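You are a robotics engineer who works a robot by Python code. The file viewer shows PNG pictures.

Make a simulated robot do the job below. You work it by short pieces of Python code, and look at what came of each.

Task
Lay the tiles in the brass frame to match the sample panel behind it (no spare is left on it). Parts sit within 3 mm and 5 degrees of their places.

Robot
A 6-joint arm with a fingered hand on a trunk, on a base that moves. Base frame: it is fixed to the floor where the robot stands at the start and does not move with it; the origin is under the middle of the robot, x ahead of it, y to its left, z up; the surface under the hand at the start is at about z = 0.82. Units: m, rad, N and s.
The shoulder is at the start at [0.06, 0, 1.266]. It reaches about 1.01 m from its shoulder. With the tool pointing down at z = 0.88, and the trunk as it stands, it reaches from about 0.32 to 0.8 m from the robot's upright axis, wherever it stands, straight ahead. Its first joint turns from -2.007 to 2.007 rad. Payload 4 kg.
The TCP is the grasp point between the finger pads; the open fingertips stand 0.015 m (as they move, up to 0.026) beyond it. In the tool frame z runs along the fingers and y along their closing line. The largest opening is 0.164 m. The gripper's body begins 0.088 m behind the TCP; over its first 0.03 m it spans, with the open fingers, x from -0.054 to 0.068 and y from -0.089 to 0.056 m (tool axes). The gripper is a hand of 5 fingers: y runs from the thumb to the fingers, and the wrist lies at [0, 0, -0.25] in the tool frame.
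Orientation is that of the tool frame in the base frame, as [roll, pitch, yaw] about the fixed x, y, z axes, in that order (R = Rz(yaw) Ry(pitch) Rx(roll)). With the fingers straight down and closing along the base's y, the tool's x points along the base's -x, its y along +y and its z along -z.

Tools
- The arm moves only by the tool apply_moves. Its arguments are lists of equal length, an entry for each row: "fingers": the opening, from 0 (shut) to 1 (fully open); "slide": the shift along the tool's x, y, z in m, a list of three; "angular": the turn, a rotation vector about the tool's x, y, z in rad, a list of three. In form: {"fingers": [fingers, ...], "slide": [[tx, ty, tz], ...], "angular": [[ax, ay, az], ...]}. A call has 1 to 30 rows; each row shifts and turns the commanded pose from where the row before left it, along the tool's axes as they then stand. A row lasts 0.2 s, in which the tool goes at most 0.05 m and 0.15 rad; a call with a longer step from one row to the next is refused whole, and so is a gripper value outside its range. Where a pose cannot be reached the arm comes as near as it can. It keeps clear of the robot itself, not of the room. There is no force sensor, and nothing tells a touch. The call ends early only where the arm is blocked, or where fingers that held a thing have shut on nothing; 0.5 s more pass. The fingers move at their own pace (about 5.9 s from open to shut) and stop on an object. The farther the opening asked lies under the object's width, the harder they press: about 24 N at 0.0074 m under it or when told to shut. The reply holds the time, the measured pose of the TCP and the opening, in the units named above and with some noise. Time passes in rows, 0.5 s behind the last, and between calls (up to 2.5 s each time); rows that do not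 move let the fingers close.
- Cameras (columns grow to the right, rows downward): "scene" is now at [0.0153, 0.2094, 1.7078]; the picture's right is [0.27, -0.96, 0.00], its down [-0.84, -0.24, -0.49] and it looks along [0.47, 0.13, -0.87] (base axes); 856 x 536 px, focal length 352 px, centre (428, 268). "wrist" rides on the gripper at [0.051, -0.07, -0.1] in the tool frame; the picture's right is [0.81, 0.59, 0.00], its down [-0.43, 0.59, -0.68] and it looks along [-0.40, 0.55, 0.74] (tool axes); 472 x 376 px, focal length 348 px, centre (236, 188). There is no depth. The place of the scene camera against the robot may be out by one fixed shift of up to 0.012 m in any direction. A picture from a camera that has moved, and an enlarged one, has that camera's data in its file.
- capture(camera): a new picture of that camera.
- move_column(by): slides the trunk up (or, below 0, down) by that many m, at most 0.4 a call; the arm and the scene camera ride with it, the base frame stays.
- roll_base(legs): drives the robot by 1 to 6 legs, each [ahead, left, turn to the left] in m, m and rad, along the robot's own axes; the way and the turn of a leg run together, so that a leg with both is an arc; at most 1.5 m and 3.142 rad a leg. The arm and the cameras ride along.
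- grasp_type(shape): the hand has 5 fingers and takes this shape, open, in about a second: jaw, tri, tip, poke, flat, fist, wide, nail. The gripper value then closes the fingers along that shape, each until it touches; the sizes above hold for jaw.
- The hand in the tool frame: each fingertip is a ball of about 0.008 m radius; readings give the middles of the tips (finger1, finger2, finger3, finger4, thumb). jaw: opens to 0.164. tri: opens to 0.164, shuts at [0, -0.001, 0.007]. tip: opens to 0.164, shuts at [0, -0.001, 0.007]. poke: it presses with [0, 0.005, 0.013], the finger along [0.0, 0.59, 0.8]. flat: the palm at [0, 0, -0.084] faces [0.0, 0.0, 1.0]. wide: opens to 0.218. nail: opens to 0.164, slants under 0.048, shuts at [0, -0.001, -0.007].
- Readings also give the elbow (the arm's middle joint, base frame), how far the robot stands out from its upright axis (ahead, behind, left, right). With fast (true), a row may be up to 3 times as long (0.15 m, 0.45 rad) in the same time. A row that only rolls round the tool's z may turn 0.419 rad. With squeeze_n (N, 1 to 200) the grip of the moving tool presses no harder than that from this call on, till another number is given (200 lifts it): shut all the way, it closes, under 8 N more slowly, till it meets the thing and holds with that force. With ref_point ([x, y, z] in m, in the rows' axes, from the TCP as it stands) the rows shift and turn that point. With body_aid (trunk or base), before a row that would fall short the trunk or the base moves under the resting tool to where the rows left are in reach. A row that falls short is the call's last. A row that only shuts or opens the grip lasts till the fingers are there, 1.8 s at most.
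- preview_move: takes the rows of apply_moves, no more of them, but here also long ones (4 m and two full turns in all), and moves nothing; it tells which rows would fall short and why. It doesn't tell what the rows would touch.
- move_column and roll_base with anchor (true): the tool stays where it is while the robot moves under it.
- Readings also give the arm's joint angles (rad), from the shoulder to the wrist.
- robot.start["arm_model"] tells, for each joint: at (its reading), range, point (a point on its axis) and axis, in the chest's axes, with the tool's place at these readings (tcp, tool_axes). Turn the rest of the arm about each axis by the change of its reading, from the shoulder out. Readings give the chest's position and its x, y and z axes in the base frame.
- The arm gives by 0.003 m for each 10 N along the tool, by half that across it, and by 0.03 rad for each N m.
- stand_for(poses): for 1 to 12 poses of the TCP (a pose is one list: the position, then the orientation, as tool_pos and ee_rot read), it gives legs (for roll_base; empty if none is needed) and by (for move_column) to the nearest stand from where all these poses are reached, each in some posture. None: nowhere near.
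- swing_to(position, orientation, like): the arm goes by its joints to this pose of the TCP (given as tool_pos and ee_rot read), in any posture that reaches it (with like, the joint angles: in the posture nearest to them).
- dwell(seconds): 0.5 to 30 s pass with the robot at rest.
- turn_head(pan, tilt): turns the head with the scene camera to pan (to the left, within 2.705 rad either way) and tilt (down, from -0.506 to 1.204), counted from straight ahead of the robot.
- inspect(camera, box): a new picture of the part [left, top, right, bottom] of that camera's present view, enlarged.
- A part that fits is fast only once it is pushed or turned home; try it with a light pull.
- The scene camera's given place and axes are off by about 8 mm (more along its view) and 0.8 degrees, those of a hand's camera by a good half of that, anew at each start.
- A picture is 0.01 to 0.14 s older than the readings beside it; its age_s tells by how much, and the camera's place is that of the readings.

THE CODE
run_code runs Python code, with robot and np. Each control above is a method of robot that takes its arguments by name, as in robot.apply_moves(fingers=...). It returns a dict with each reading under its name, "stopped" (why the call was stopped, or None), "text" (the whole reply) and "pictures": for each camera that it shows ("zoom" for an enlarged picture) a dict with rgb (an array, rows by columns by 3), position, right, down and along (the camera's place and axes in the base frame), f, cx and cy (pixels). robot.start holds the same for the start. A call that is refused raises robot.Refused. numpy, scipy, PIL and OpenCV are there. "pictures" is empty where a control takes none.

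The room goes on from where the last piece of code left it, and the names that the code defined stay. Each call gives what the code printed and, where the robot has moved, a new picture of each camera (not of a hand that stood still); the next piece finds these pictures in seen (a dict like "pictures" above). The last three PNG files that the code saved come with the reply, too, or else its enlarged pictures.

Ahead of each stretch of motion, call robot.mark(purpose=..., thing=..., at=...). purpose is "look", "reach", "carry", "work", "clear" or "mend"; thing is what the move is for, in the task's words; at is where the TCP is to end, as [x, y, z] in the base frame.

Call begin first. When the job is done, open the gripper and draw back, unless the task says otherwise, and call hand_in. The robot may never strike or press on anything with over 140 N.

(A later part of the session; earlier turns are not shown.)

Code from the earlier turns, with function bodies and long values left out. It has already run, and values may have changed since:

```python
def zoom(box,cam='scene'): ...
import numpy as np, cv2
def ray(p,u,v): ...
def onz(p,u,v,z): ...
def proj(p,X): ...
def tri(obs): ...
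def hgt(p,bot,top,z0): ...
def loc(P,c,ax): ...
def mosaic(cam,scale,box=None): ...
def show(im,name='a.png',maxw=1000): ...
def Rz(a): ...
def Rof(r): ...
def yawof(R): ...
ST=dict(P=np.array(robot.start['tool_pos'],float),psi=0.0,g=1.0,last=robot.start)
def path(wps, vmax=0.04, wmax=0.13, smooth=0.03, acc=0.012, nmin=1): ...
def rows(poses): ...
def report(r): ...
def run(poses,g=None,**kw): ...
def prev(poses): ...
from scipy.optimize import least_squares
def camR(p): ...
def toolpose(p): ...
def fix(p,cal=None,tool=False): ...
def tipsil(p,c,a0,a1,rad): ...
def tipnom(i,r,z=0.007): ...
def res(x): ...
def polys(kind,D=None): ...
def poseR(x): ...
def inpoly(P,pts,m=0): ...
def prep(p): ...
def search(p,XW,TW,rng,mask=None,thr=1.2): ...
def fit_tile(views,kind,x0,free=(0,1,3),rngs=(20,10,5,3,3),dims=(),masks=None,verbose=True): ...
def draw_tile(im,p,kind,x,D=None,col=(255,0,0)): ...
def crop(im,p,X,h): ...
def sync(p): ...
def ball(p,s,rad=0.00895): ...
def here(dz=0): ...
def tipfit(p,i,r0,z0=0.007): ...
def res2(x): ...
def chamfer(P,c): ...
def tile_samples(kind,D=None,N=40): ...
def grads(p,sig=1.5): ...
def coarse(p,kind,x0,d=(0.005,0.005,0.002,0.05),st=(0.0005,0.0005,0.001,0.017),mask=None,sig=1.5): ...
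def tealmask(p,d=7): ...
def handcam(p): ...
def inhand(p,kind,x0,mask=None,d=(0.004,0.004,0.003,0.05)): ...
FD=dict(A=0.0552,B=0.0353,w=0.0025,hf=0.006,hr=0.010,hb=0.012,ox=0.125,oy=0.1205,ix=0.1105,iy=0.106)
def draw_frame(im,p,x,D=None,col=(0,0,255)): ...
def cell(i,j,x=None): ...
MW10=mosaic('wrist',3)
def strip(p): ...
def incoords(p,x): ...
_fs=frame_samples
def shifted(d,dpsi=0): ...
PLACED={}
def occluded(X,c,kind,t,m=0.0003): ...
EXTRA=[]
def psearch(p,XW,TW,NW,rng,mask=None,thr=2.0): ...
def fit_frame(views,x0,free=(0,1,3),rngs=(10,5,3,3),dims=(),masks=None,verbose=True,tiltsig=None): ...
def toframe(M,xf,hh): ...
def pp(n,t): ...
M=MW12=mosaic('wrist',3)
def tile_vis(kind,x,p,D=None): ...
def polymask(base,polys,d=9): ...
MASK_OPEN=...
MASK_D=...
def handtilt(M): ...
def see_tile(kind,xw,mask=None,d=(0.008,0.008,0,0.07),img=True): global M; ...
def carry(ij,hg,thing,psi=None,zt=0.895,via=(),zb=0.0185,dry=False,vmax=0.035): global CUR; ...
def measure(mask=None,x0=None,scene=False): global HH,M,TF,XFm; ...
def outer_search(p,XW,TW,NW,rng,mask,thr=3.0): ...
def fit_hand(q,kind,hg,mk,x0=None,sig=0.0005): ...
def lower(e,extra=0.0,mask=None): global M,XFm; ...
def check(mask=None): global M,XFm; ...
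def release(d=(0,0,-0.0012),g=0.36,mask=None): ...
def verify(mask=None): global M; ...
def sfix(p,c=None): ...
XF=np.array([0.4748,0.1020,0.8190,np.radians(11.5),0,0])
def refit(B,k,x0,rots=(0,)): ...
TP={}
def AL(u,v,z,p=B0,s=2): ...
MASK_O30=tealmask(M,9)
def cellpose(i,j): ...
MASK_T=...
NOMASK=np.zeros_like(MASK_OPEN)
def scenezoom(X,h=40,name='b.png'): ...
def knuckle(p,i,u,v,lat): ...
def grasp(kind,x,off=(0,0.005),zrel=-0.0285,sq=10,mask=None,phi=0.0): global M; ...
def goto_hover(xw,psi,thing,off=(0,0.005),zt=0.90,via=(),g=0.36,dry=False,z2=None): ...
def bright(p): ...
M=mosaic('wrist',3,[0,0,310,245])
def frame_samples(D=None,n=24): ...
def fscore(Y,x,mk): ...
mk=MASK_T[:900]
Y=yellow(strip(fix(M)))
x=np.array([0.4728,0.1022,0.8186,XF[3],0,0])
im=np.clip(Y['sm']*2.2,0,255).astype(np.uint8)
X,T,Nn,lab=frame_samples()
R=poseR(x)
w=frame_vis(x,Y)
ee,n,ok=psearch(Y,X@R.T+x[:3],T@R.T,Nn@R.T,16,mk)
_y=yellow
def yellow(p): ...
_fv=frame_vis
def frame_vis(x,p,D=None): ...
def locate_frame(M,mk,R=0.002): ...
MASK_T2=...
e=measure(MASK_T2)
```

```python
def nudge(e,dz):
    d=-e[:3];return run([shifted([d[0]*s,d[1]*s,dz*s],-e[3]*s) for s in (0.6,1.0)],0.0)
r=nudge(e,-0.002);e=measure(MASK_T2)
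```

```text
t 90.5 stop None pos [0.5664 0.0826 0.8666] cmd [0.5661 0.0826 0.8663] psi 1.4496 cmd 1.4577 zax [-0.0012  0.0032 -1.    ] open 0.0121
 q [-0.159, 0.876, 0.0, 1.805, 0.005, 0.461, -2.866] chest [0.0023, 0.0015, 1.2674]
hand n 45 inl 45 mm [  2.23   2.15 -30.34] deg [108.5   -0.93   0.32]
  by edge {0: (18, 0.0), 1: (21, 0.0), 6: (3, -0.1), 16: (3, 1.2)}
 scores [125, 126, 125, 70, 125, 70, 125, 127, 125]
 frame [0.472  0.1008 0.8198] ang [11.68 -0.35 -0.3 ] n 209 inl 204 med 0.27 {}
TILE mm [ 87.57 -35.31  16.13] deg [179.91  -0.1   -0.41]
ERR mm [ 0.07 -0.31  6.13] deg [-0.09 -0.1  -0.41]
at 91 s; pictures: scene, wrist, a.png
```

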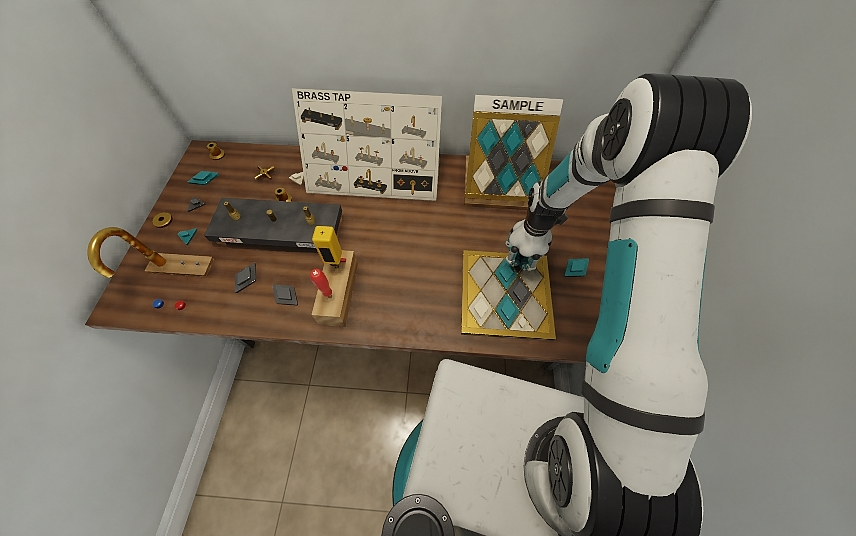

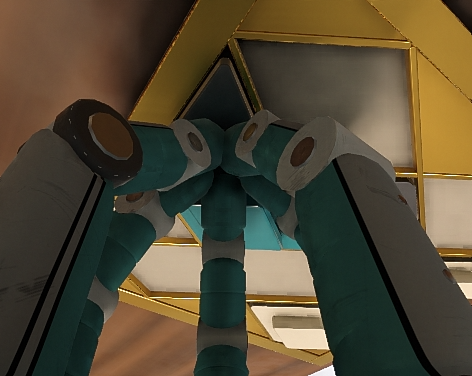

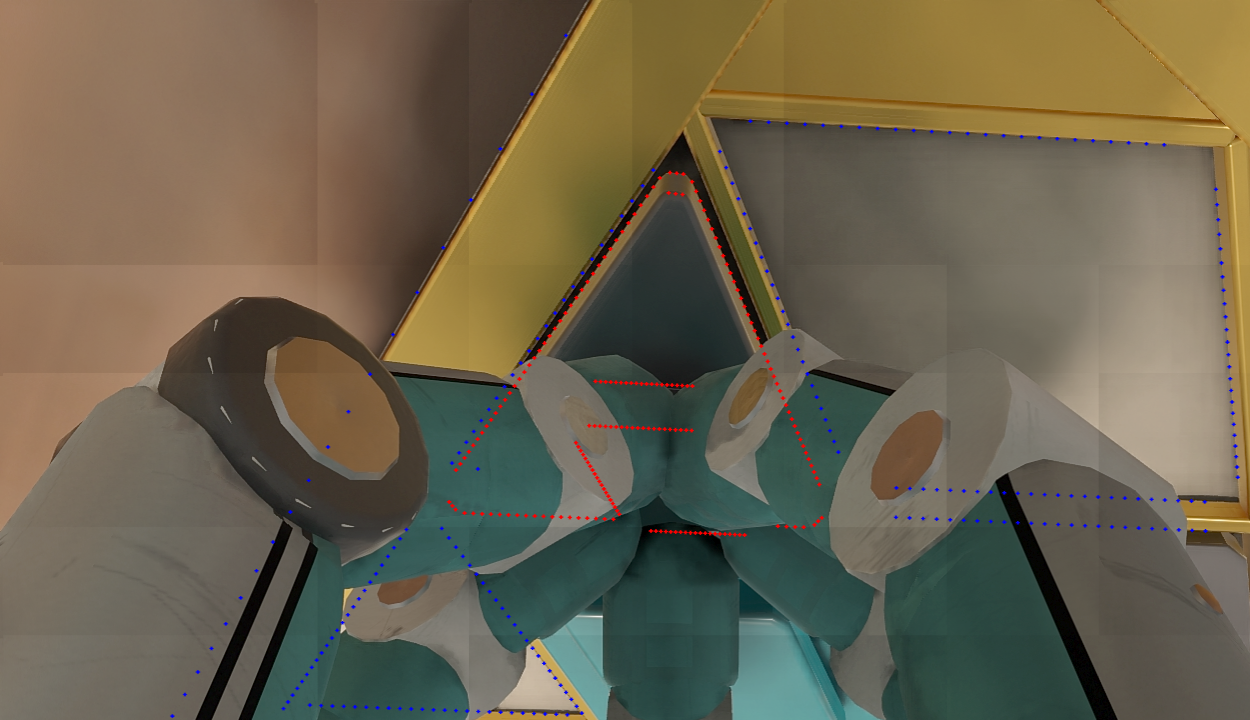

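```python
e[1]*=0.5;e=lower(e,0.0005,MASK_T2)
show(bright(M)[60:460,480:900],'b.png')
```

```text
t 91.7 stop None pos [0.5671 0.0821 0.8614] cmd [0.566  0.0827 0.8597] psi 1.4536 cmd 1.4593 zax [ 0.0016 -0.0002 -1.    ] open 0.012
 q [-0.161, 0.887, 0.0, 1.799, 0.002, 0.454, -2.866] chest [0.0022, 0.0011, 1.2675]
[[0.0078, -0.002, 0.0059], [0.0088, 0.01, 0.0058], [-0.0084, 0.0096, 0.0053], [-0.0126, -0.0038, 0.0061], [-0.0002, -0.0102, 0.0046]]
 scores [131, 130, 130, 130, 130, 130, 130, 130, 130]
 frame [0.4725 0.1027 0.8195] ang [11.62 -0.1  -0.29] n 198 inl 178 med 0.28 {}
ERR if unmoved in hand mm [ 0.21 -0.43  1.62] deg [ 0.22 -0.37 -0.56]
at 92 s; pictures: scene, wrist, a.png, b.png
```

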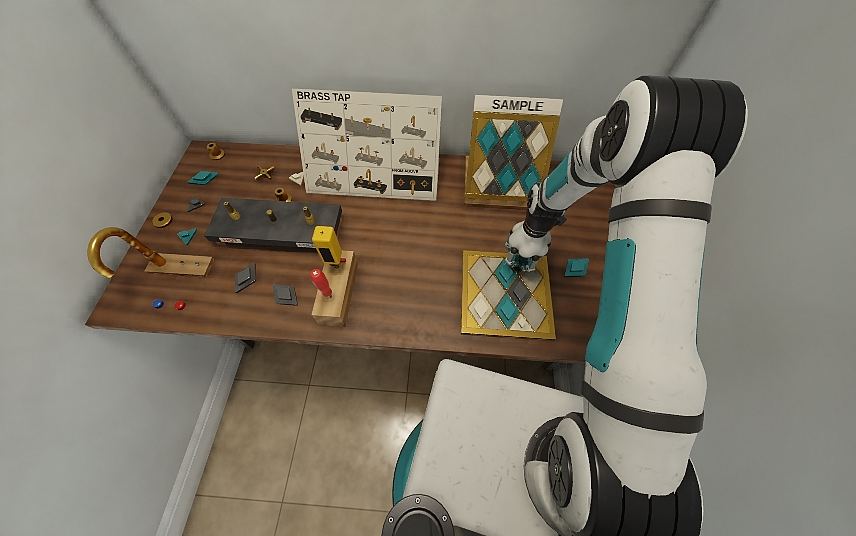

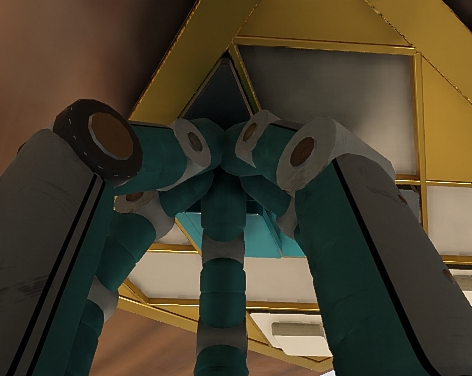

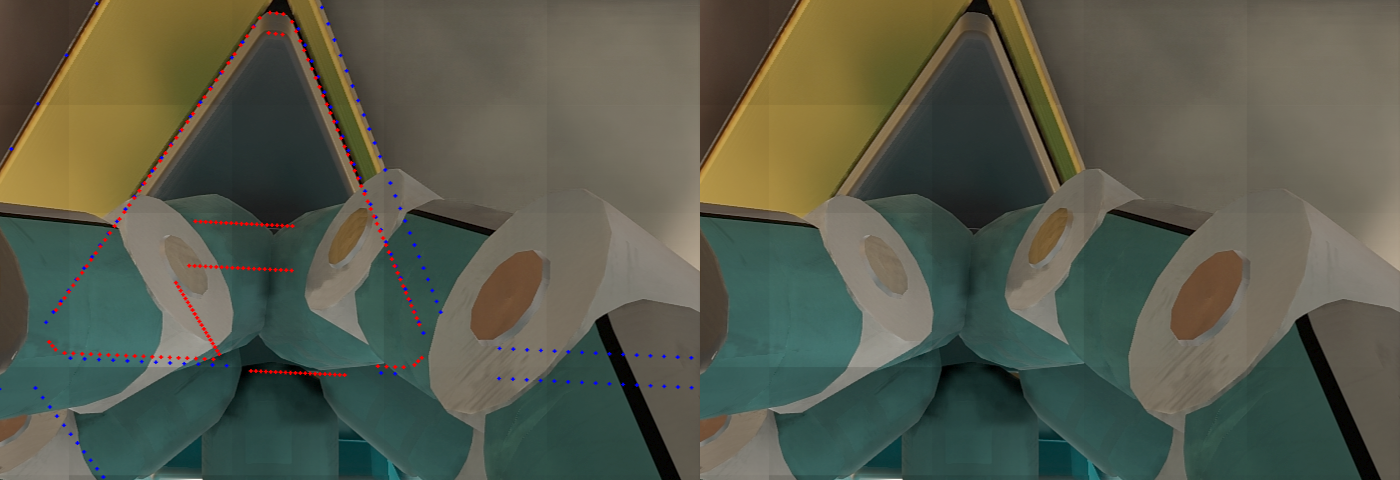

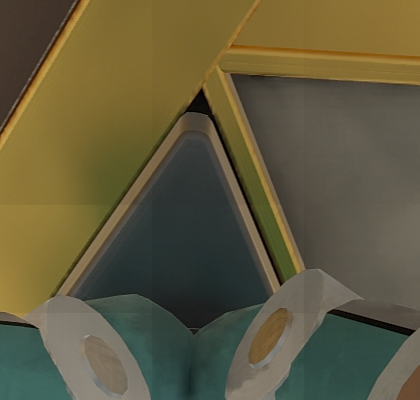

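```python
release((0,0.0001,-0.0017),g=0.16,mask=NOMASK);z=scenezoom(ST['P']-[0,0,0.03])
```

```text
t 93.0 stop None pos [0.5651 0.0837 0.8566] cmd [0.566  0.0828 0.858 ] psi 1.4536 cmd 1.4593 zax [-0.0006  0.0001 -1.    ] open 0.0261
 q [-0.162, 0.895, 0.0, 1.796, 0.003, 0.45, -2.866] chest [0.0023, 0.0015, 1.2673]
 scores [124, 123, 123, 124, 124, 123, 123, 124, 124]
 frame [0.4733 0.1021 0.8199] ang [11.57 -0.16 -0.18] n 191 inl 164 med 0.26 {}
 fit T [ 0.087  -0.0344  0.01  ] ang [180.84   0.     0.  ] n 88 inl 81 med 0.48 {}
 fit T [ 0.0868 -0.034   0.0095] ang [180.87   0.     0.  ] n 92 inl 80 med 0.33 {}
 fit T [ 0.0863 -0.0329  0.0086] ang [180.82   2.31   2.67] n 95 inl 82 med 0.35 {}
at 93 s; pictures: scene, wrist, a.png, b.png
```

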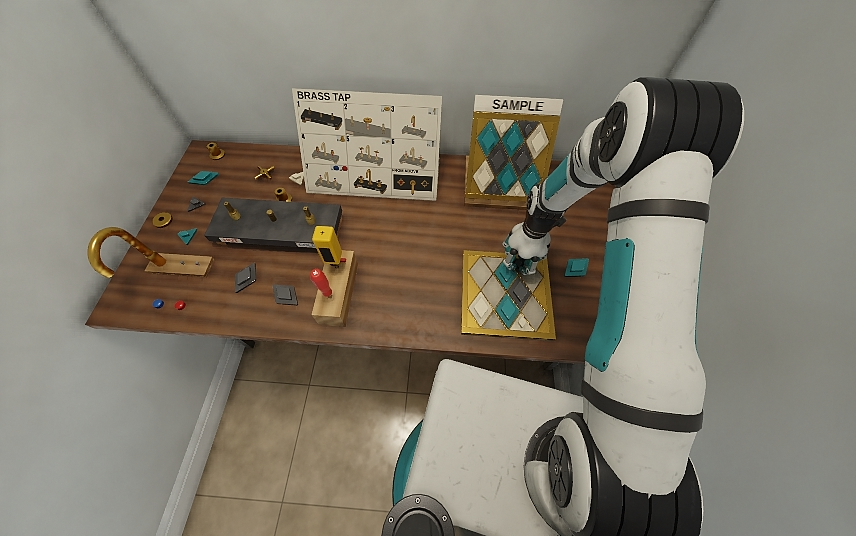

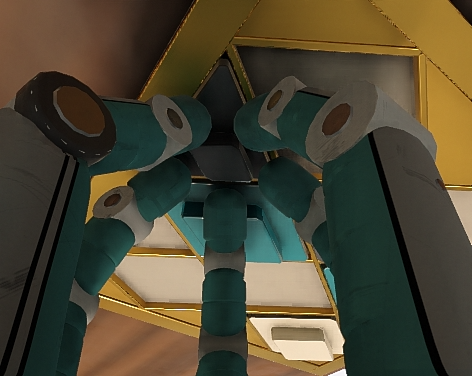

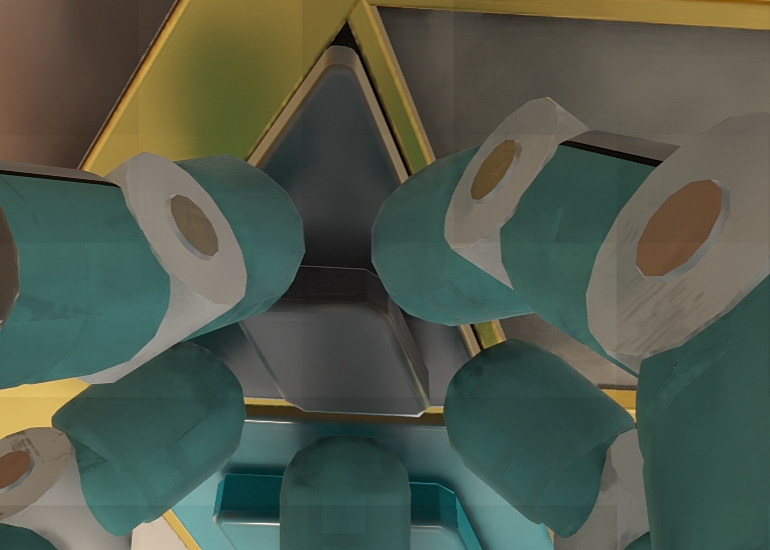

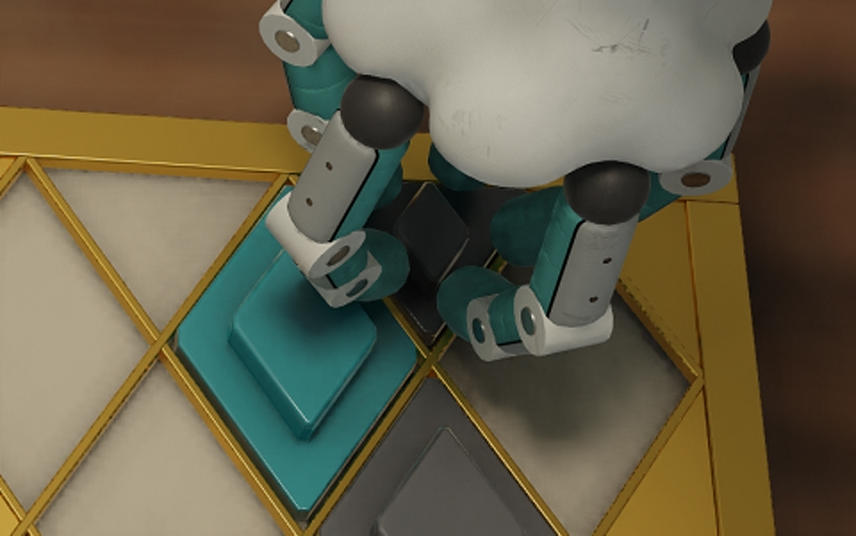

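```python
xw=TP['W2']
r=goto_hover(xw,1.50,'white diamond tile');x=see_tile('D',xw)
```

```text
9 every row is in reach

t 95.4 stop None pos [0.7102 0.0587 0.8654] cmd [0.7103 0.0596 0.864 ] psi 1.4916 cmd 1.5000 zax [-0.0004  0.002  -1.    ] open 0.0591
 q [-0.087, 1.145, 0.0, 1.216, 0.003, 0.777, -2.978] chest [0.0029, 0.0013, 1.2674]
 fit D [ 0.0006  0.0063 -0.0458] ang [1.56 0.1  0.01] n 229 inl 137 med 0.67 {}
 fit D [ 0.001   0.0067 -0.0469] ang [1.46 0.1  0.01] n 232 inl 224 med 0.19 {}
at 95 s; pictures: scene, wrist, a.png
```

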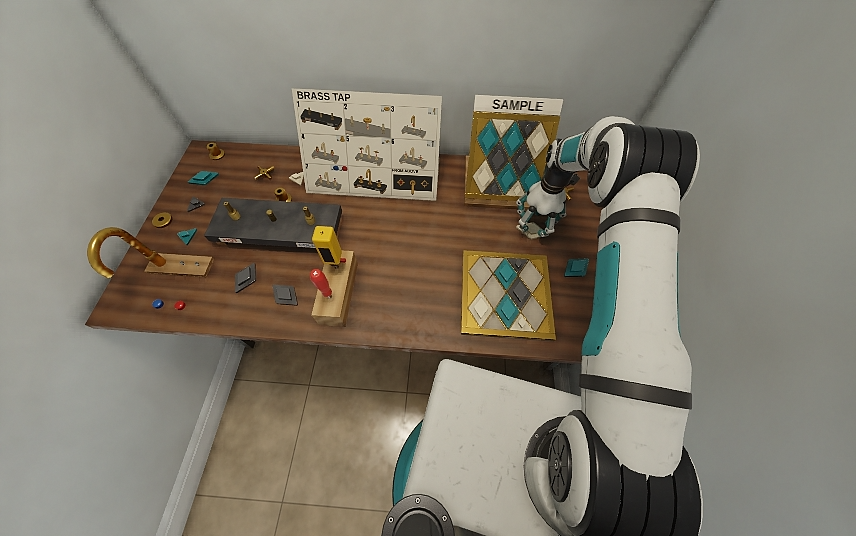

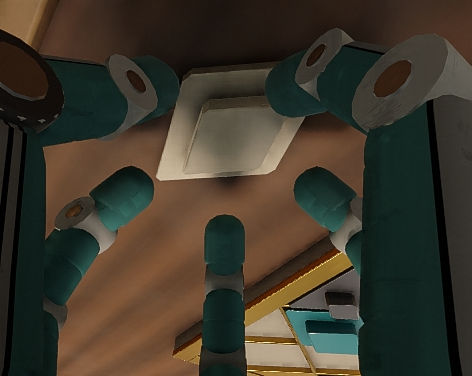

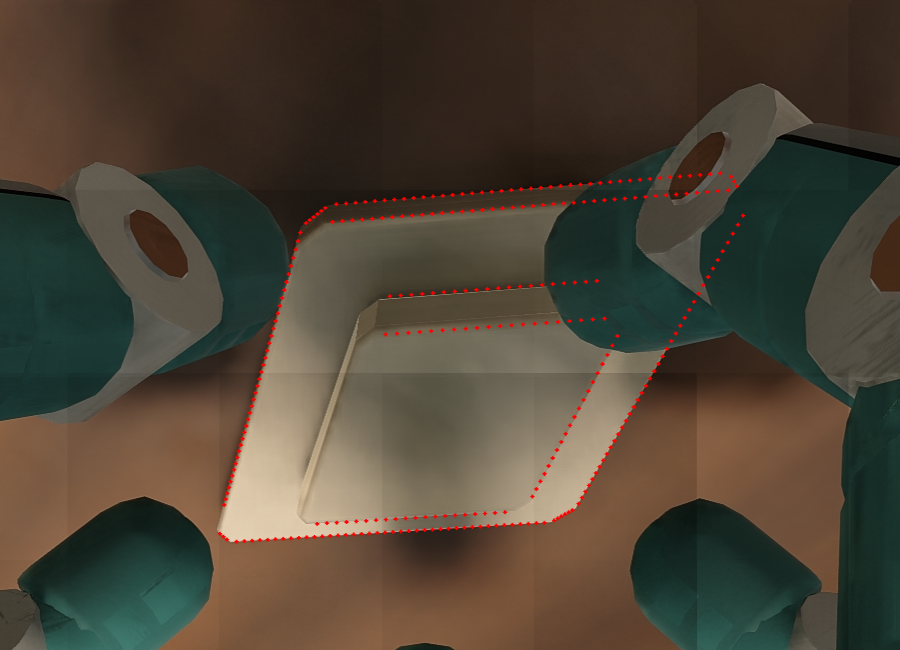

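```python
hg=grasp('D',x,phi=np.radians(1.0))
```

```text
t 98.6 stop None pos [0.7091 0.0609 0.8496] cmd [0.7088 0.0607 0.8456] psi 1.5006 cmd 1.5081 zax [-0.0005  0.001  -1.    ] open 0.0292
 q [-0.093, 1.18, 0.0, 1.196, 0.002, 0.763, -2.981] chest [0.0024, 0.0013, 1.2674]
[[0.0208, -0.0081, 0.0048], [0.0128, 0.0174, 0.005], [-0.0128, 0.0175, 0.005], [-0.0212, -0.0083, 0.005], [0.0002, -0.0154, 0.0034]]
 fit D [ 0.0018  0.0052 -0.0306] ang [0.41 0.   0.  ] n 117 inl 106 med 0.18 {}
 fit D [ 0.0017  0.0051 -0.0305] ang [ 0.52 -0.    0.23] n 116 inl 107 med 0.15 {}
at 99 s; pictures: scene, wrist, a.png
```

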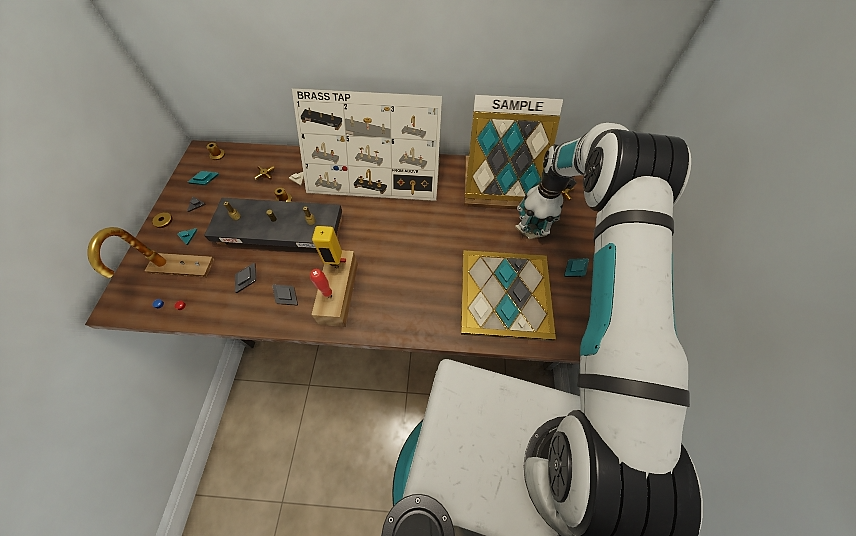

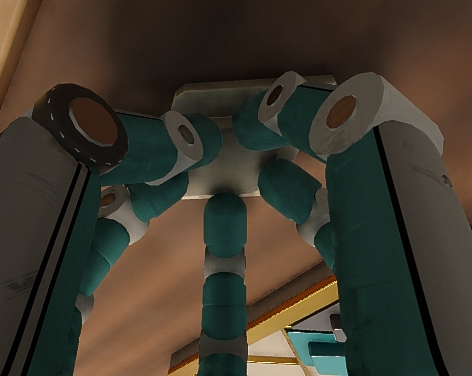

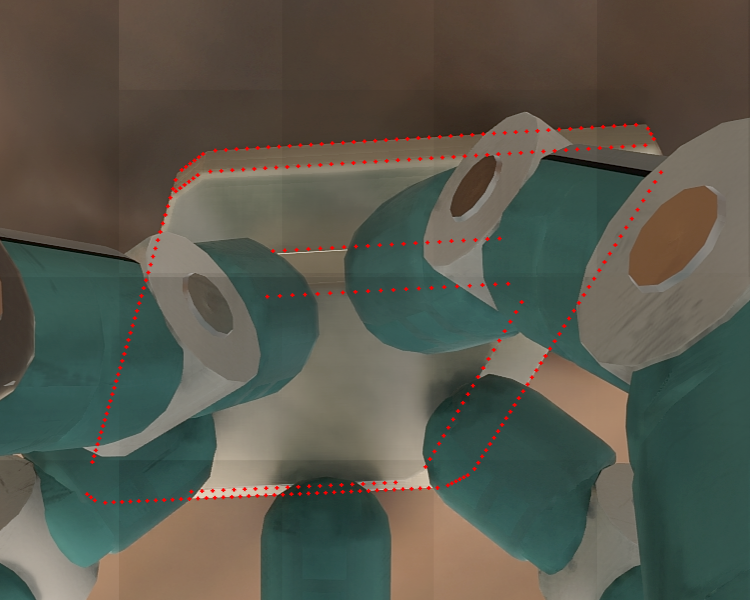

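```python
r=carry((1,-2),hg,'white diamond tile');e=measure()
```

```text
17 every row is in reach

t 102.3 stop None pos [0.5408 0.0385 0.8696] cmd [0.5421 0.038  0.8686] psi 0.1966 cmd 0.1978 zax [-0.0026 -0.0021 -1.    ] open 0.0279
 q [-0.08, 0.826, 0.0, 1.911, -0.005, 0.405, -1.684] chest [0.0025, 0.0012, 1.2674]
[[0.0166, -0.0094, 0.0037], [0.0131, 0.0179, 0.0068], [-0.0131, 0.0201, 0.0048], [-0.0176, -0.0105, 0.004], [-0.0003, -0.0147, 0.0037]]
hand n 113 inl 106 mm [  1.67   5.   -30.5 ] deg [ 0.68 -2.58  0.14]
  by edge {2: (35, 0.1), 3: (7, 0.0), 7: (3, -0.5), 8: (6, -0.5), 10: (14, 0.2), 11: (1, -0.0), 12: (29, 0.3), 18: (6, -0.5), 22: (4, -2.3), 30: (6, 3.1), 31: (2, -0.3)}
 scores [86, 72, 86, 86, 72, 86, 86, 72, 86]
 frame [0.4742 0.101  0.8213] ang [12.24 -0.03  0.81] n 147 inl 127 med 0.32 {}
TILE mm [ 54.83 -70.95  18.11] deg [-0.32 -2.84 -0.49]
ERR mm [-0.17 -0.95  8.11] deg [-0.32 -2.84 -0.49]
at 102 s; pictures: scene, wrist, a.png
```

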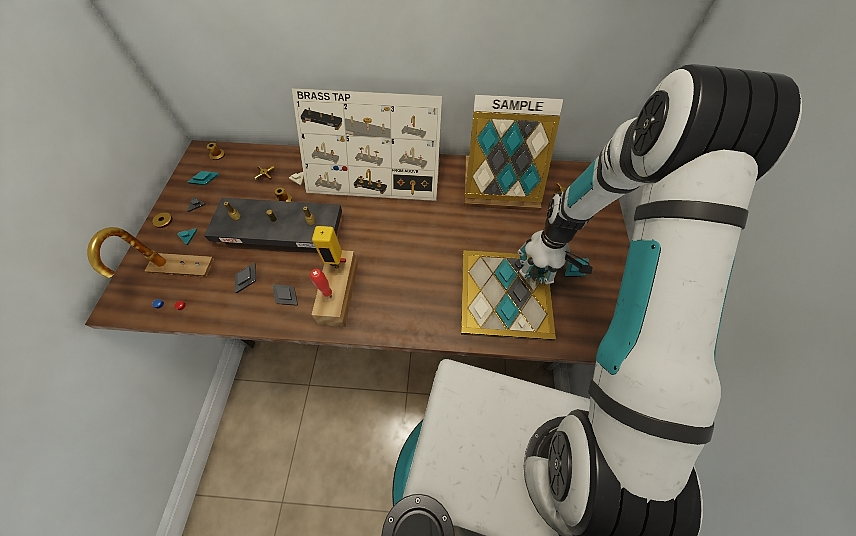

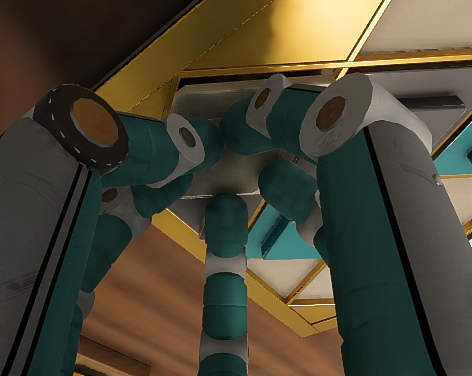

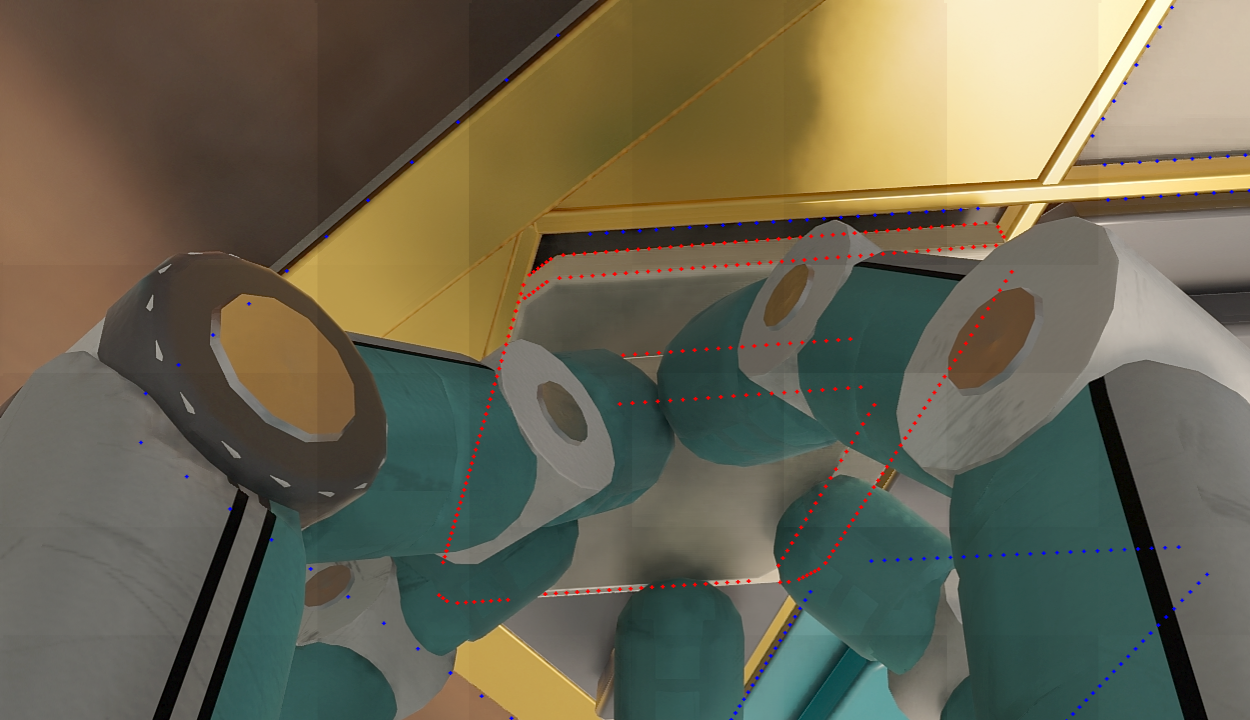

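```python
KEEP=[]
def joint(items,dims):
    D=dict(FD);xs=[it['x'].copy() for it in items];keepP=dict(PLACED)
    for rng in (14,8,5,3):
        obs=[]
        for it,x in zip(items,xs):
            PLACED.clear();PLACED.update(it['placed']);EXTRA[:]=it['extra']
            X,T,Nn,lab=frame_samples(D);R=poseR(x);w=frame_vis(x,it['Y'],D);ee,n,ok=psearch(it['Y'],X@R.T+x[:3],T@R.T,Nn@R.T,rng,it['mk']);ok&=w>0;obs.append((it['Y'],ee[ok],n[ok],ok,np.sqrt(w[ok])))
        def f(v):
            DD=dict(D);DD.update(zip(dims,v[6*len(xs):]));X=frame_samples(DD)[0];out=[]
            for k,(p,ee,n,ok,w) in enumerate(obs):
                y=v[6*k:6*k+6];out+=[((proj(p,X[ok]@poseR(y).T+y[:3])-ee)*n).sum(1)*w,y[4:6]/0.004]
            return np.concatenate(out)
        so=least_squares(f,np.r_[np.concatenate(xs),[D[k] for k in dims]],loss='cauchy',f_scale=max(rng/4,0.8),x_scale=0.001)
        xs=list(so.x[:6*len(xs)].reshape(-1,6));D.update(zip(dims,so.x[6*len(xs):]))
    PLACED.clear();PLACED.update(keepP);EXTRA[:]=[]
    print({k:round(float(D[k])*1000,2) for k in dims},np.median(np.abs(so.fun)),(np.abs(so.fun)<1.2).mean());[pp('x',x) for x in xs];return D,xs
items=[dict(Y=yellow(strip(fix(MW10))),mk=MASK_D,placed={},extra=[('D',np.array([-.056,.0705,.0185,0,0,0]))],x=np.array([0.4747,0.1006,0.8186,0.198,0,0])),
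 dict(Y=yellow(strip(fix(MW12))),mk=MASK_OPEN,placed={(-1,2):1},extra=[],x=np.array([0.4747,0.1035,0.8197,0.2017,0,0])),
 dict(Y=yellow(strip(fix(M))),mk=MASK_D[:900],placed=dict(PLACED),extra=[('D',TF)],x=np.r_[XFm[:3],0.203,0,0])]
D,xs=joint(items,('w','hr','ox','oy','ix','hb'))
t=toframe(M,xs[-1],HH);pp('err',t-cellpose(1,-2))
```

```text
{'w': 3.22, 'hr': 13.92, 'ox': 123.94, 'oy': 118.07, 'ix': 108.28, 'hb': 16.06} 0.26863459203251067 0.9417249417249417
x mm [474.4  100.57 818.66] deg [11.51 -0.39  0.37]
x mm [474.18 102.96 820.99] deg [11.55 -0.17  0.41]
x mm [475.17  99.92 821.6 ] deg [11.9  -0.92  1.06]
err mm [-0.59  0.34  7.18] deg [ 0.01 -2.02 -0.94]
at 102 s; pictures: none, as the robot has not moved
```

```python
_cache={}
def frame_samples(D=None,n=30):
    D=D or FD;key=tuple(D.values())
    if key in _cache: return _cache[key]
    A,B=D['A'],D['B'];X=[];T=[];Nn=[];lab=[]
    def seg(P,Q,z,nn,l,n,m,m2=None):
        L=np.linalg.norm(Q-P);e=(Q-P)/L;t=np.linspace(m,L-(m2 or m),n)
        X.append(np.c_[P+e*t[:,None],np.full(n,z)]);T.append(np.tile([*e,0],(n,1)));Nn.append(np.tile([*nn,0],(n,1)));lab.append(np.full(n,l))
    for i in range(-2,2):
        for j in range(-3,4):
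            if (i+j)%2: continue
            for dj in (-1,1):
                if abs(j+dj)>3: continue
                P=np.array([i*A,j*B]);Q=np.array([(i+1)*A,(j+dj)*B]);e=(Q-P)/np.linalg.norm(Q-P)
                for s in (-1,1):
                    nn=s*np.array([e[1],-e[0]])
                    if max(abs(j),abs(j+dj))==3 and nn[1]*j>0: continue
                    m=(0.0045,0.0028) if nn[0]<0 else (0.0028,0.0045)
                    m=m[::-1] if nn[0]>0 and False else m
                    m=(0.0028,0.0045) if nn[0]<0 else (0.0045,0.0028)
                    o=nn*D['w']/2;seg(P+o,Q+o,D['hr'],nn,0,n,*m);seg(P+o,Q+o,D['hf'],nn,1,n,*m)
    for s in (-1,1):
        for z,l in ((D['hb'],2),(D['hf'],3)):
            seg(np.array([s*D['ox'],-D['oy']]),np.array([s*D['ox'],D['oy']]),z,[s,0],l,40,0.004)
            seg(np.array([-D['ox'],s*D['oy']]),np.array([D['ox'],s*D['oy']]),z,[0,s],l,40,0.004)
        for z,l in ((D['hb'],4),(D['hf'],5)):
            for j in (-2,0): seg(np.array([s*D['ix'],j*B]),np.array([s*D['ix'],(j+2)*B]),z,[-s,0],l,n,0.005)
    if len(_cache)>50: _cache.clear()
    _cache[key]=np.concatenate(X),np.concatenate(T),np.concatenate(Nn),np.concatenate(lab);return _cache[key]
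FD.update(w=0.0032,hr=0.0138,ox=0.124,oy=0.119,ix=0.1085,hb=0.0153)
mk=MASK_D[:900];Y=yellow(strip(fix(M)));EXTRA[:]=[('D',TF)]
for tilt in ([0,0],[-0.005,0.003]):
    xf=fit_frame([Y],np.r_[XFm[:3],0.203,tilt],free=(0,1,2,3),rngs=(16,10,6,4),masks=[mk]);pp('err',toframe(M,xf,HH)-cellpose(1,-2))
xf=fit_frame([Y],xf,free=(0,1,2,3,4,5),rngs=(10,6,4),masks=[mk],tiltsig=0.002);pp('err',toframe(M,xf,HH)-cellpose(1,-2))
im=bright(M);draw_frame(im,Y,xf);show(im[:,200:],'a.png',1250)
z=scenezoom(ST['P']-[0.02,-0.02,0.03],45);Z=sfix(z);xs_=fit_frame([yellow(Z)],XF,rngs=(12,6,4));Sf=incoords(Z,xs_)
t=toframe(M,xf,HH);im=draw_tile(bright(z),Sf,'D',t);c=crop(im,Sf,t[:3]+[-0.035,0,0],100);c2=crop(bright(z),Sf,t[:3]+[-0.035,0,0],100);show(cv2.resize(np.hstack([c,c2]),None,fx=3,fy=3,interpolation=cv2.INTER_CUBIC),'b.png',1200);EXTRA[:]=[]
```

```text
frame [0.4749 0.1024 0.8183] ang [11.74  0.    0.  ] n 118 inl 104 med 0.23 {}
err mm [-0.23 -1.76 10.17] deg [ 0.2  -2.7   0.28]
 frame [0.475  0.1018 0.819 ] ang [11.73 -0.29  0.17] n 131 inl 129 med 0.27 {}
err mm [-0.33 -1.2   9.35] deg [ 0.2  -2.46  0.05]
 frame [0.4752 0.1015 0.819 ] ang [11.64 -0.56  0.02] n 160 inl 144 med 0.19 {}
err mm [-0.34 -0.93  8.86] deg [ 0.29 -2.16  0.14]
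 frame [0.4745 0.1019 0.819 ] ang [11.63  0.    0.  ] n 365 inl 329 med 0.28 {}
at 102 s; pictures: a.png, b.png
```

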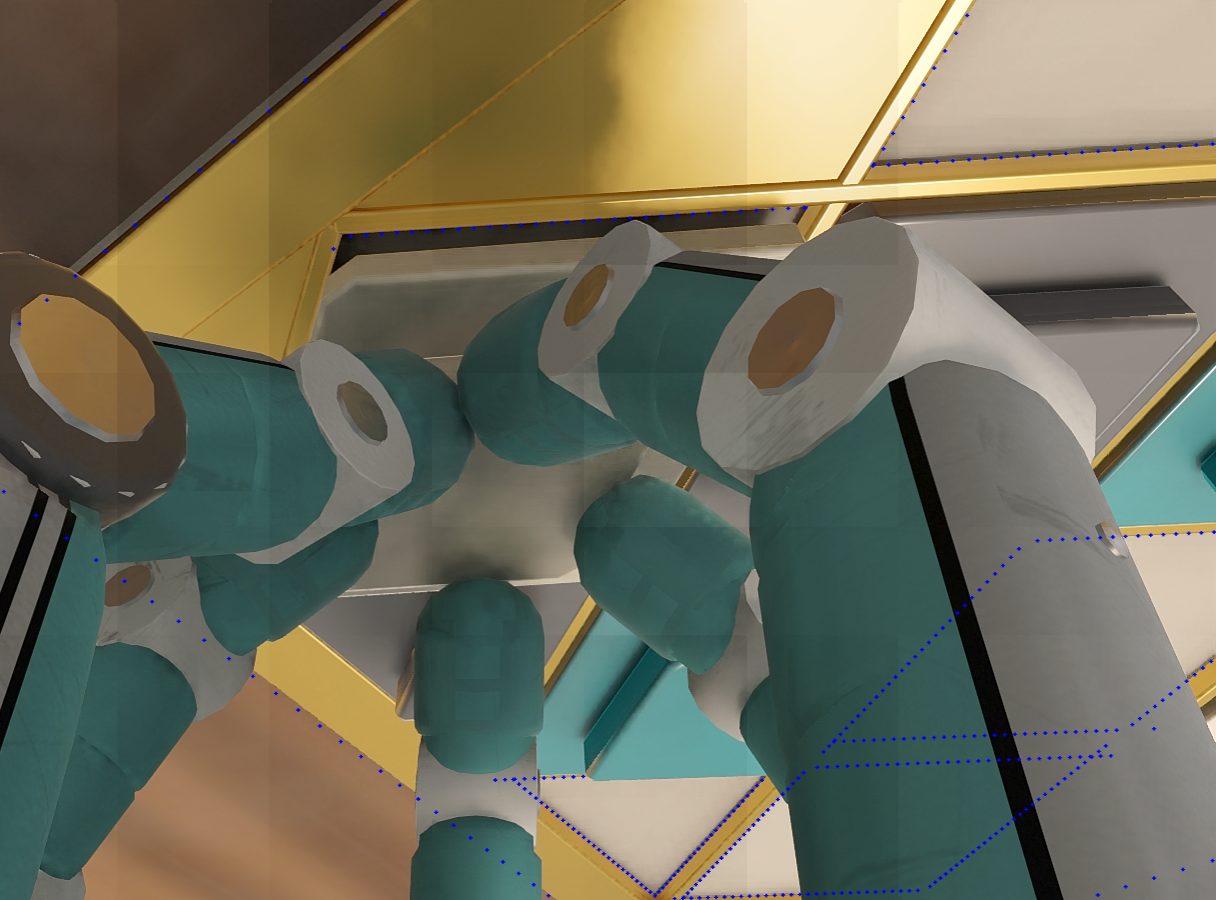

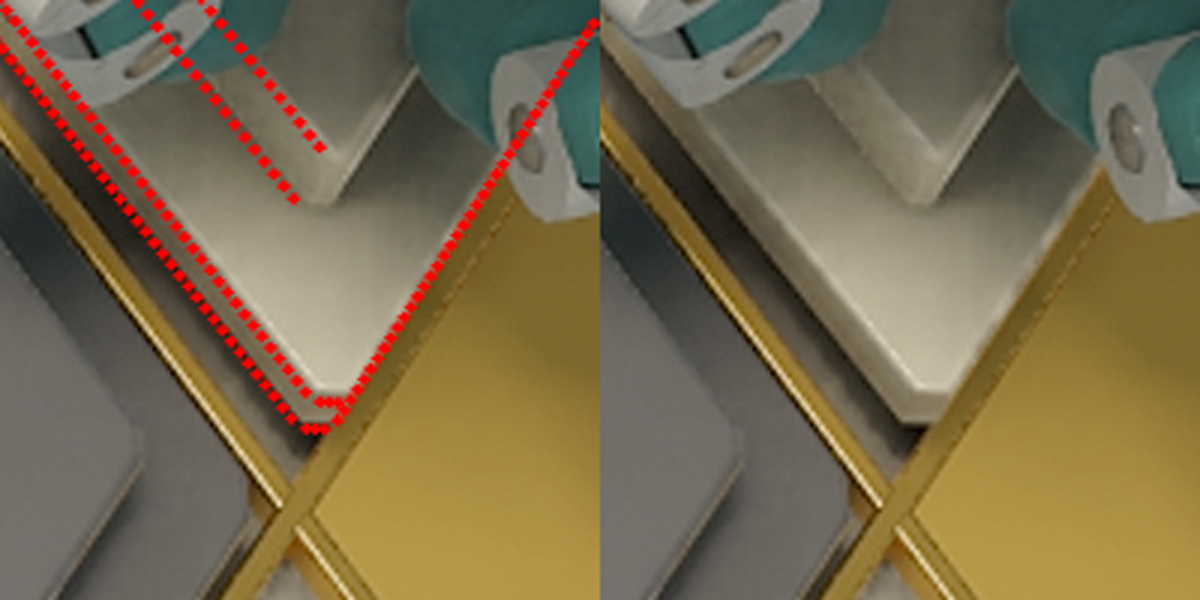

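```python
e=lower(np.array([0.0,-0.00075,0.009,np.radians(0.25),0,0]),0.0003)
```

```text
t 103.7 stop None pos [0.5412 0.0394 0.8604] cmd [0.5419 0.0388 0.8593] psi 0.1886 cmd 0.1934 zax [-0.0031  0.     -1.    ] open 0.0276
 q [-0.08, 0.848, 0.0, 1.897, 0.0, 0.396, -1.681] chest [0.002, 0.0013, 1.2656]
[[0.0166, -0.0094, 0.0037], [0.013, 0.0179, 0.005], [-0.0131, 0.0201, 0.0048], [-0.0176, -0.0105, 0.004], [-0.0003, -0.0147, 0.0037]]
 scores [71, 71, 72, 71, 71, 71, 71, 58, 72]
 frame [0.4736 0.1035 0.8204] ang [11.82 -0.04  0.06] n 115 inl 109 med 0.09 {}
ERR if unmoved in hand mm [ 0.06 -0.92  1.07] deg [-0.36 -2.55  0.28]
at 104 s; pictures: scene, wrist, a.png
```

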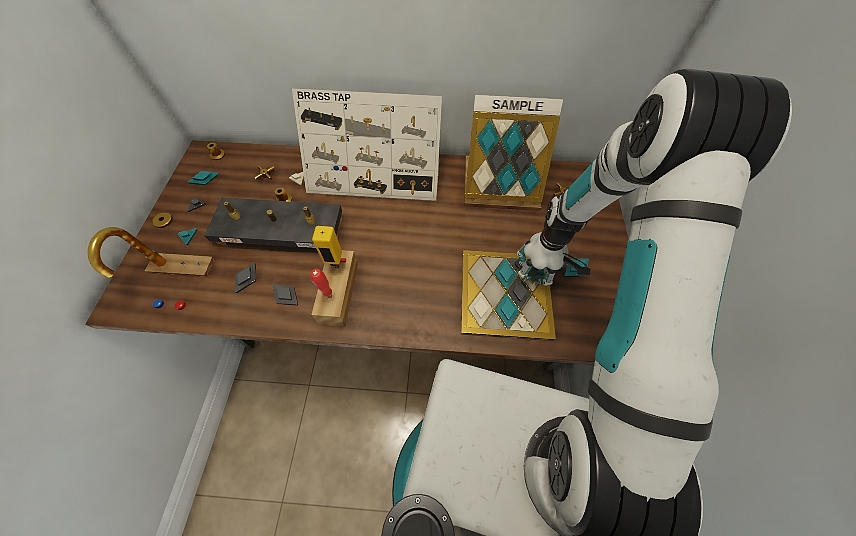

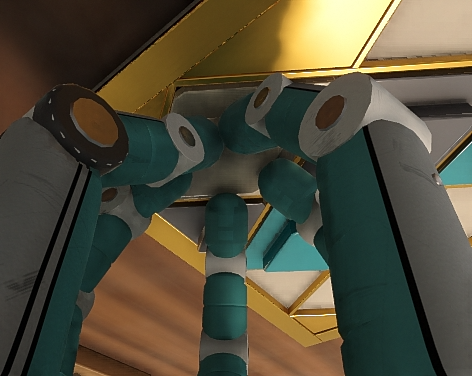

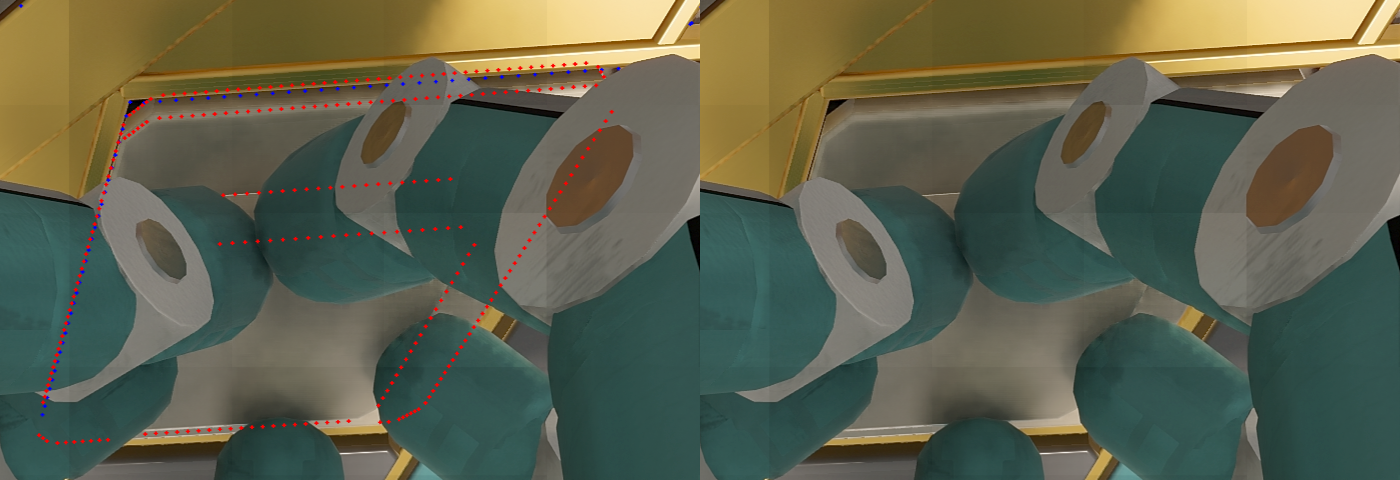

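```python
release((0,0.0005,-0.0013),g=0.30,mask=MASK_O30)
```

```text
t 104.9 stop None pos [0.5409 0.0397 0.8587] cmd [0.5418 0.0392 0.858 ] psi 0.1876 cmd 0.1934 zax [-0.0017 -0.0019 -1.    ] open 0.0489
 q [-0.082, 0.855, 0.0, 1.895, -0.007, 0.393, -1.67] chest [0.0024, 0.0014, 1.2655]
 scores [47, 48, 55, 56, 47, 47, 48, 48, 55]
 frame [0.4738 0.1011 0.8217] ang [11.39 -0.1   0.01] n 118 inl 118 med 0.14 {}
 fit D [ 0.0557 -0.0696  0.01  ] ang [0.18 0.   0.  ] n 169 inl 158 med 0.46 {}
 fit D [ 0.0556 -0.0698  0.0102] ang [0.27 0.   0.  ] n 165 inl 157 med 0.46 {}
 fit D [ 0.057  -0.0672  0.0073] ang [-1.41  2.72 -4.01] n 160 inl 154 med 0.29 {}
at 105 s; pictures: scene, wrist, a.png
```

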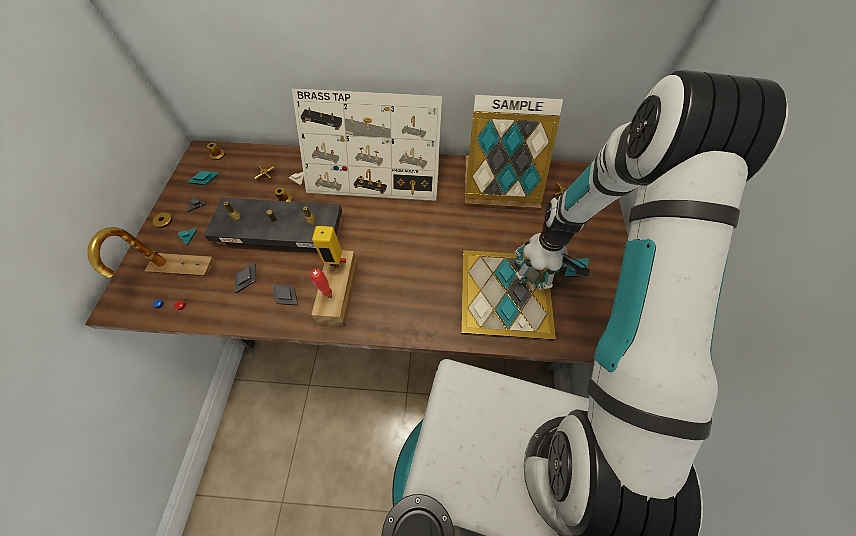

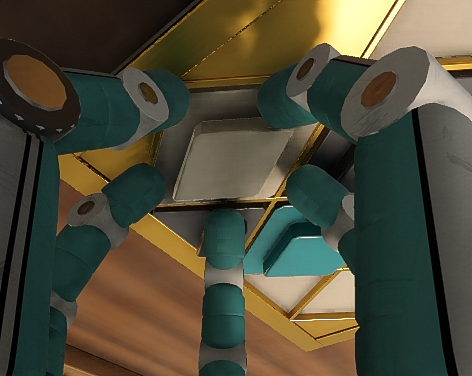

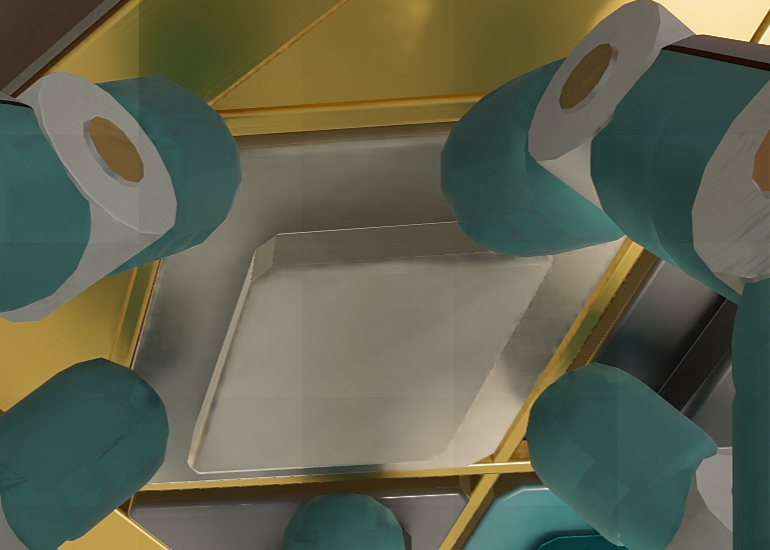

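```python
xw=TP['T3']
r=goto_hover(xw,xw[3]+0.004,'teal diamond tile');x=see_tile('D',xw);z=scenezoom(XF[:3],70)
```

```text
12 every row is in reach

t 107.7 stop None pos [ 0.6091 -0.0834  0.8643] cmd [ 0.609  -0.0842  0.864 ] psi -0.6716 cmd -0.6713 zax [ 0.0027  0.005  -1.    ] open 0.0582
 q [0.155, 0.946, 0.0, 1.649, 0.007, 0.545, -1.059] chest [0.002, 0.0008, 1.2662]
 fit D [ 0.0007  0.0057 -0.0458] ang [-0.52 -0.12 -0.04] n 235 inl 215 med 0.35 {}
 fit D [ 0.0007  0.0058 -0.046 ] ang [-0.52 -0.12 -0.04] n 237 inl 216 med 0.26 {}
at 108 s; pictures: scene, wrist, a.png, b.png
```

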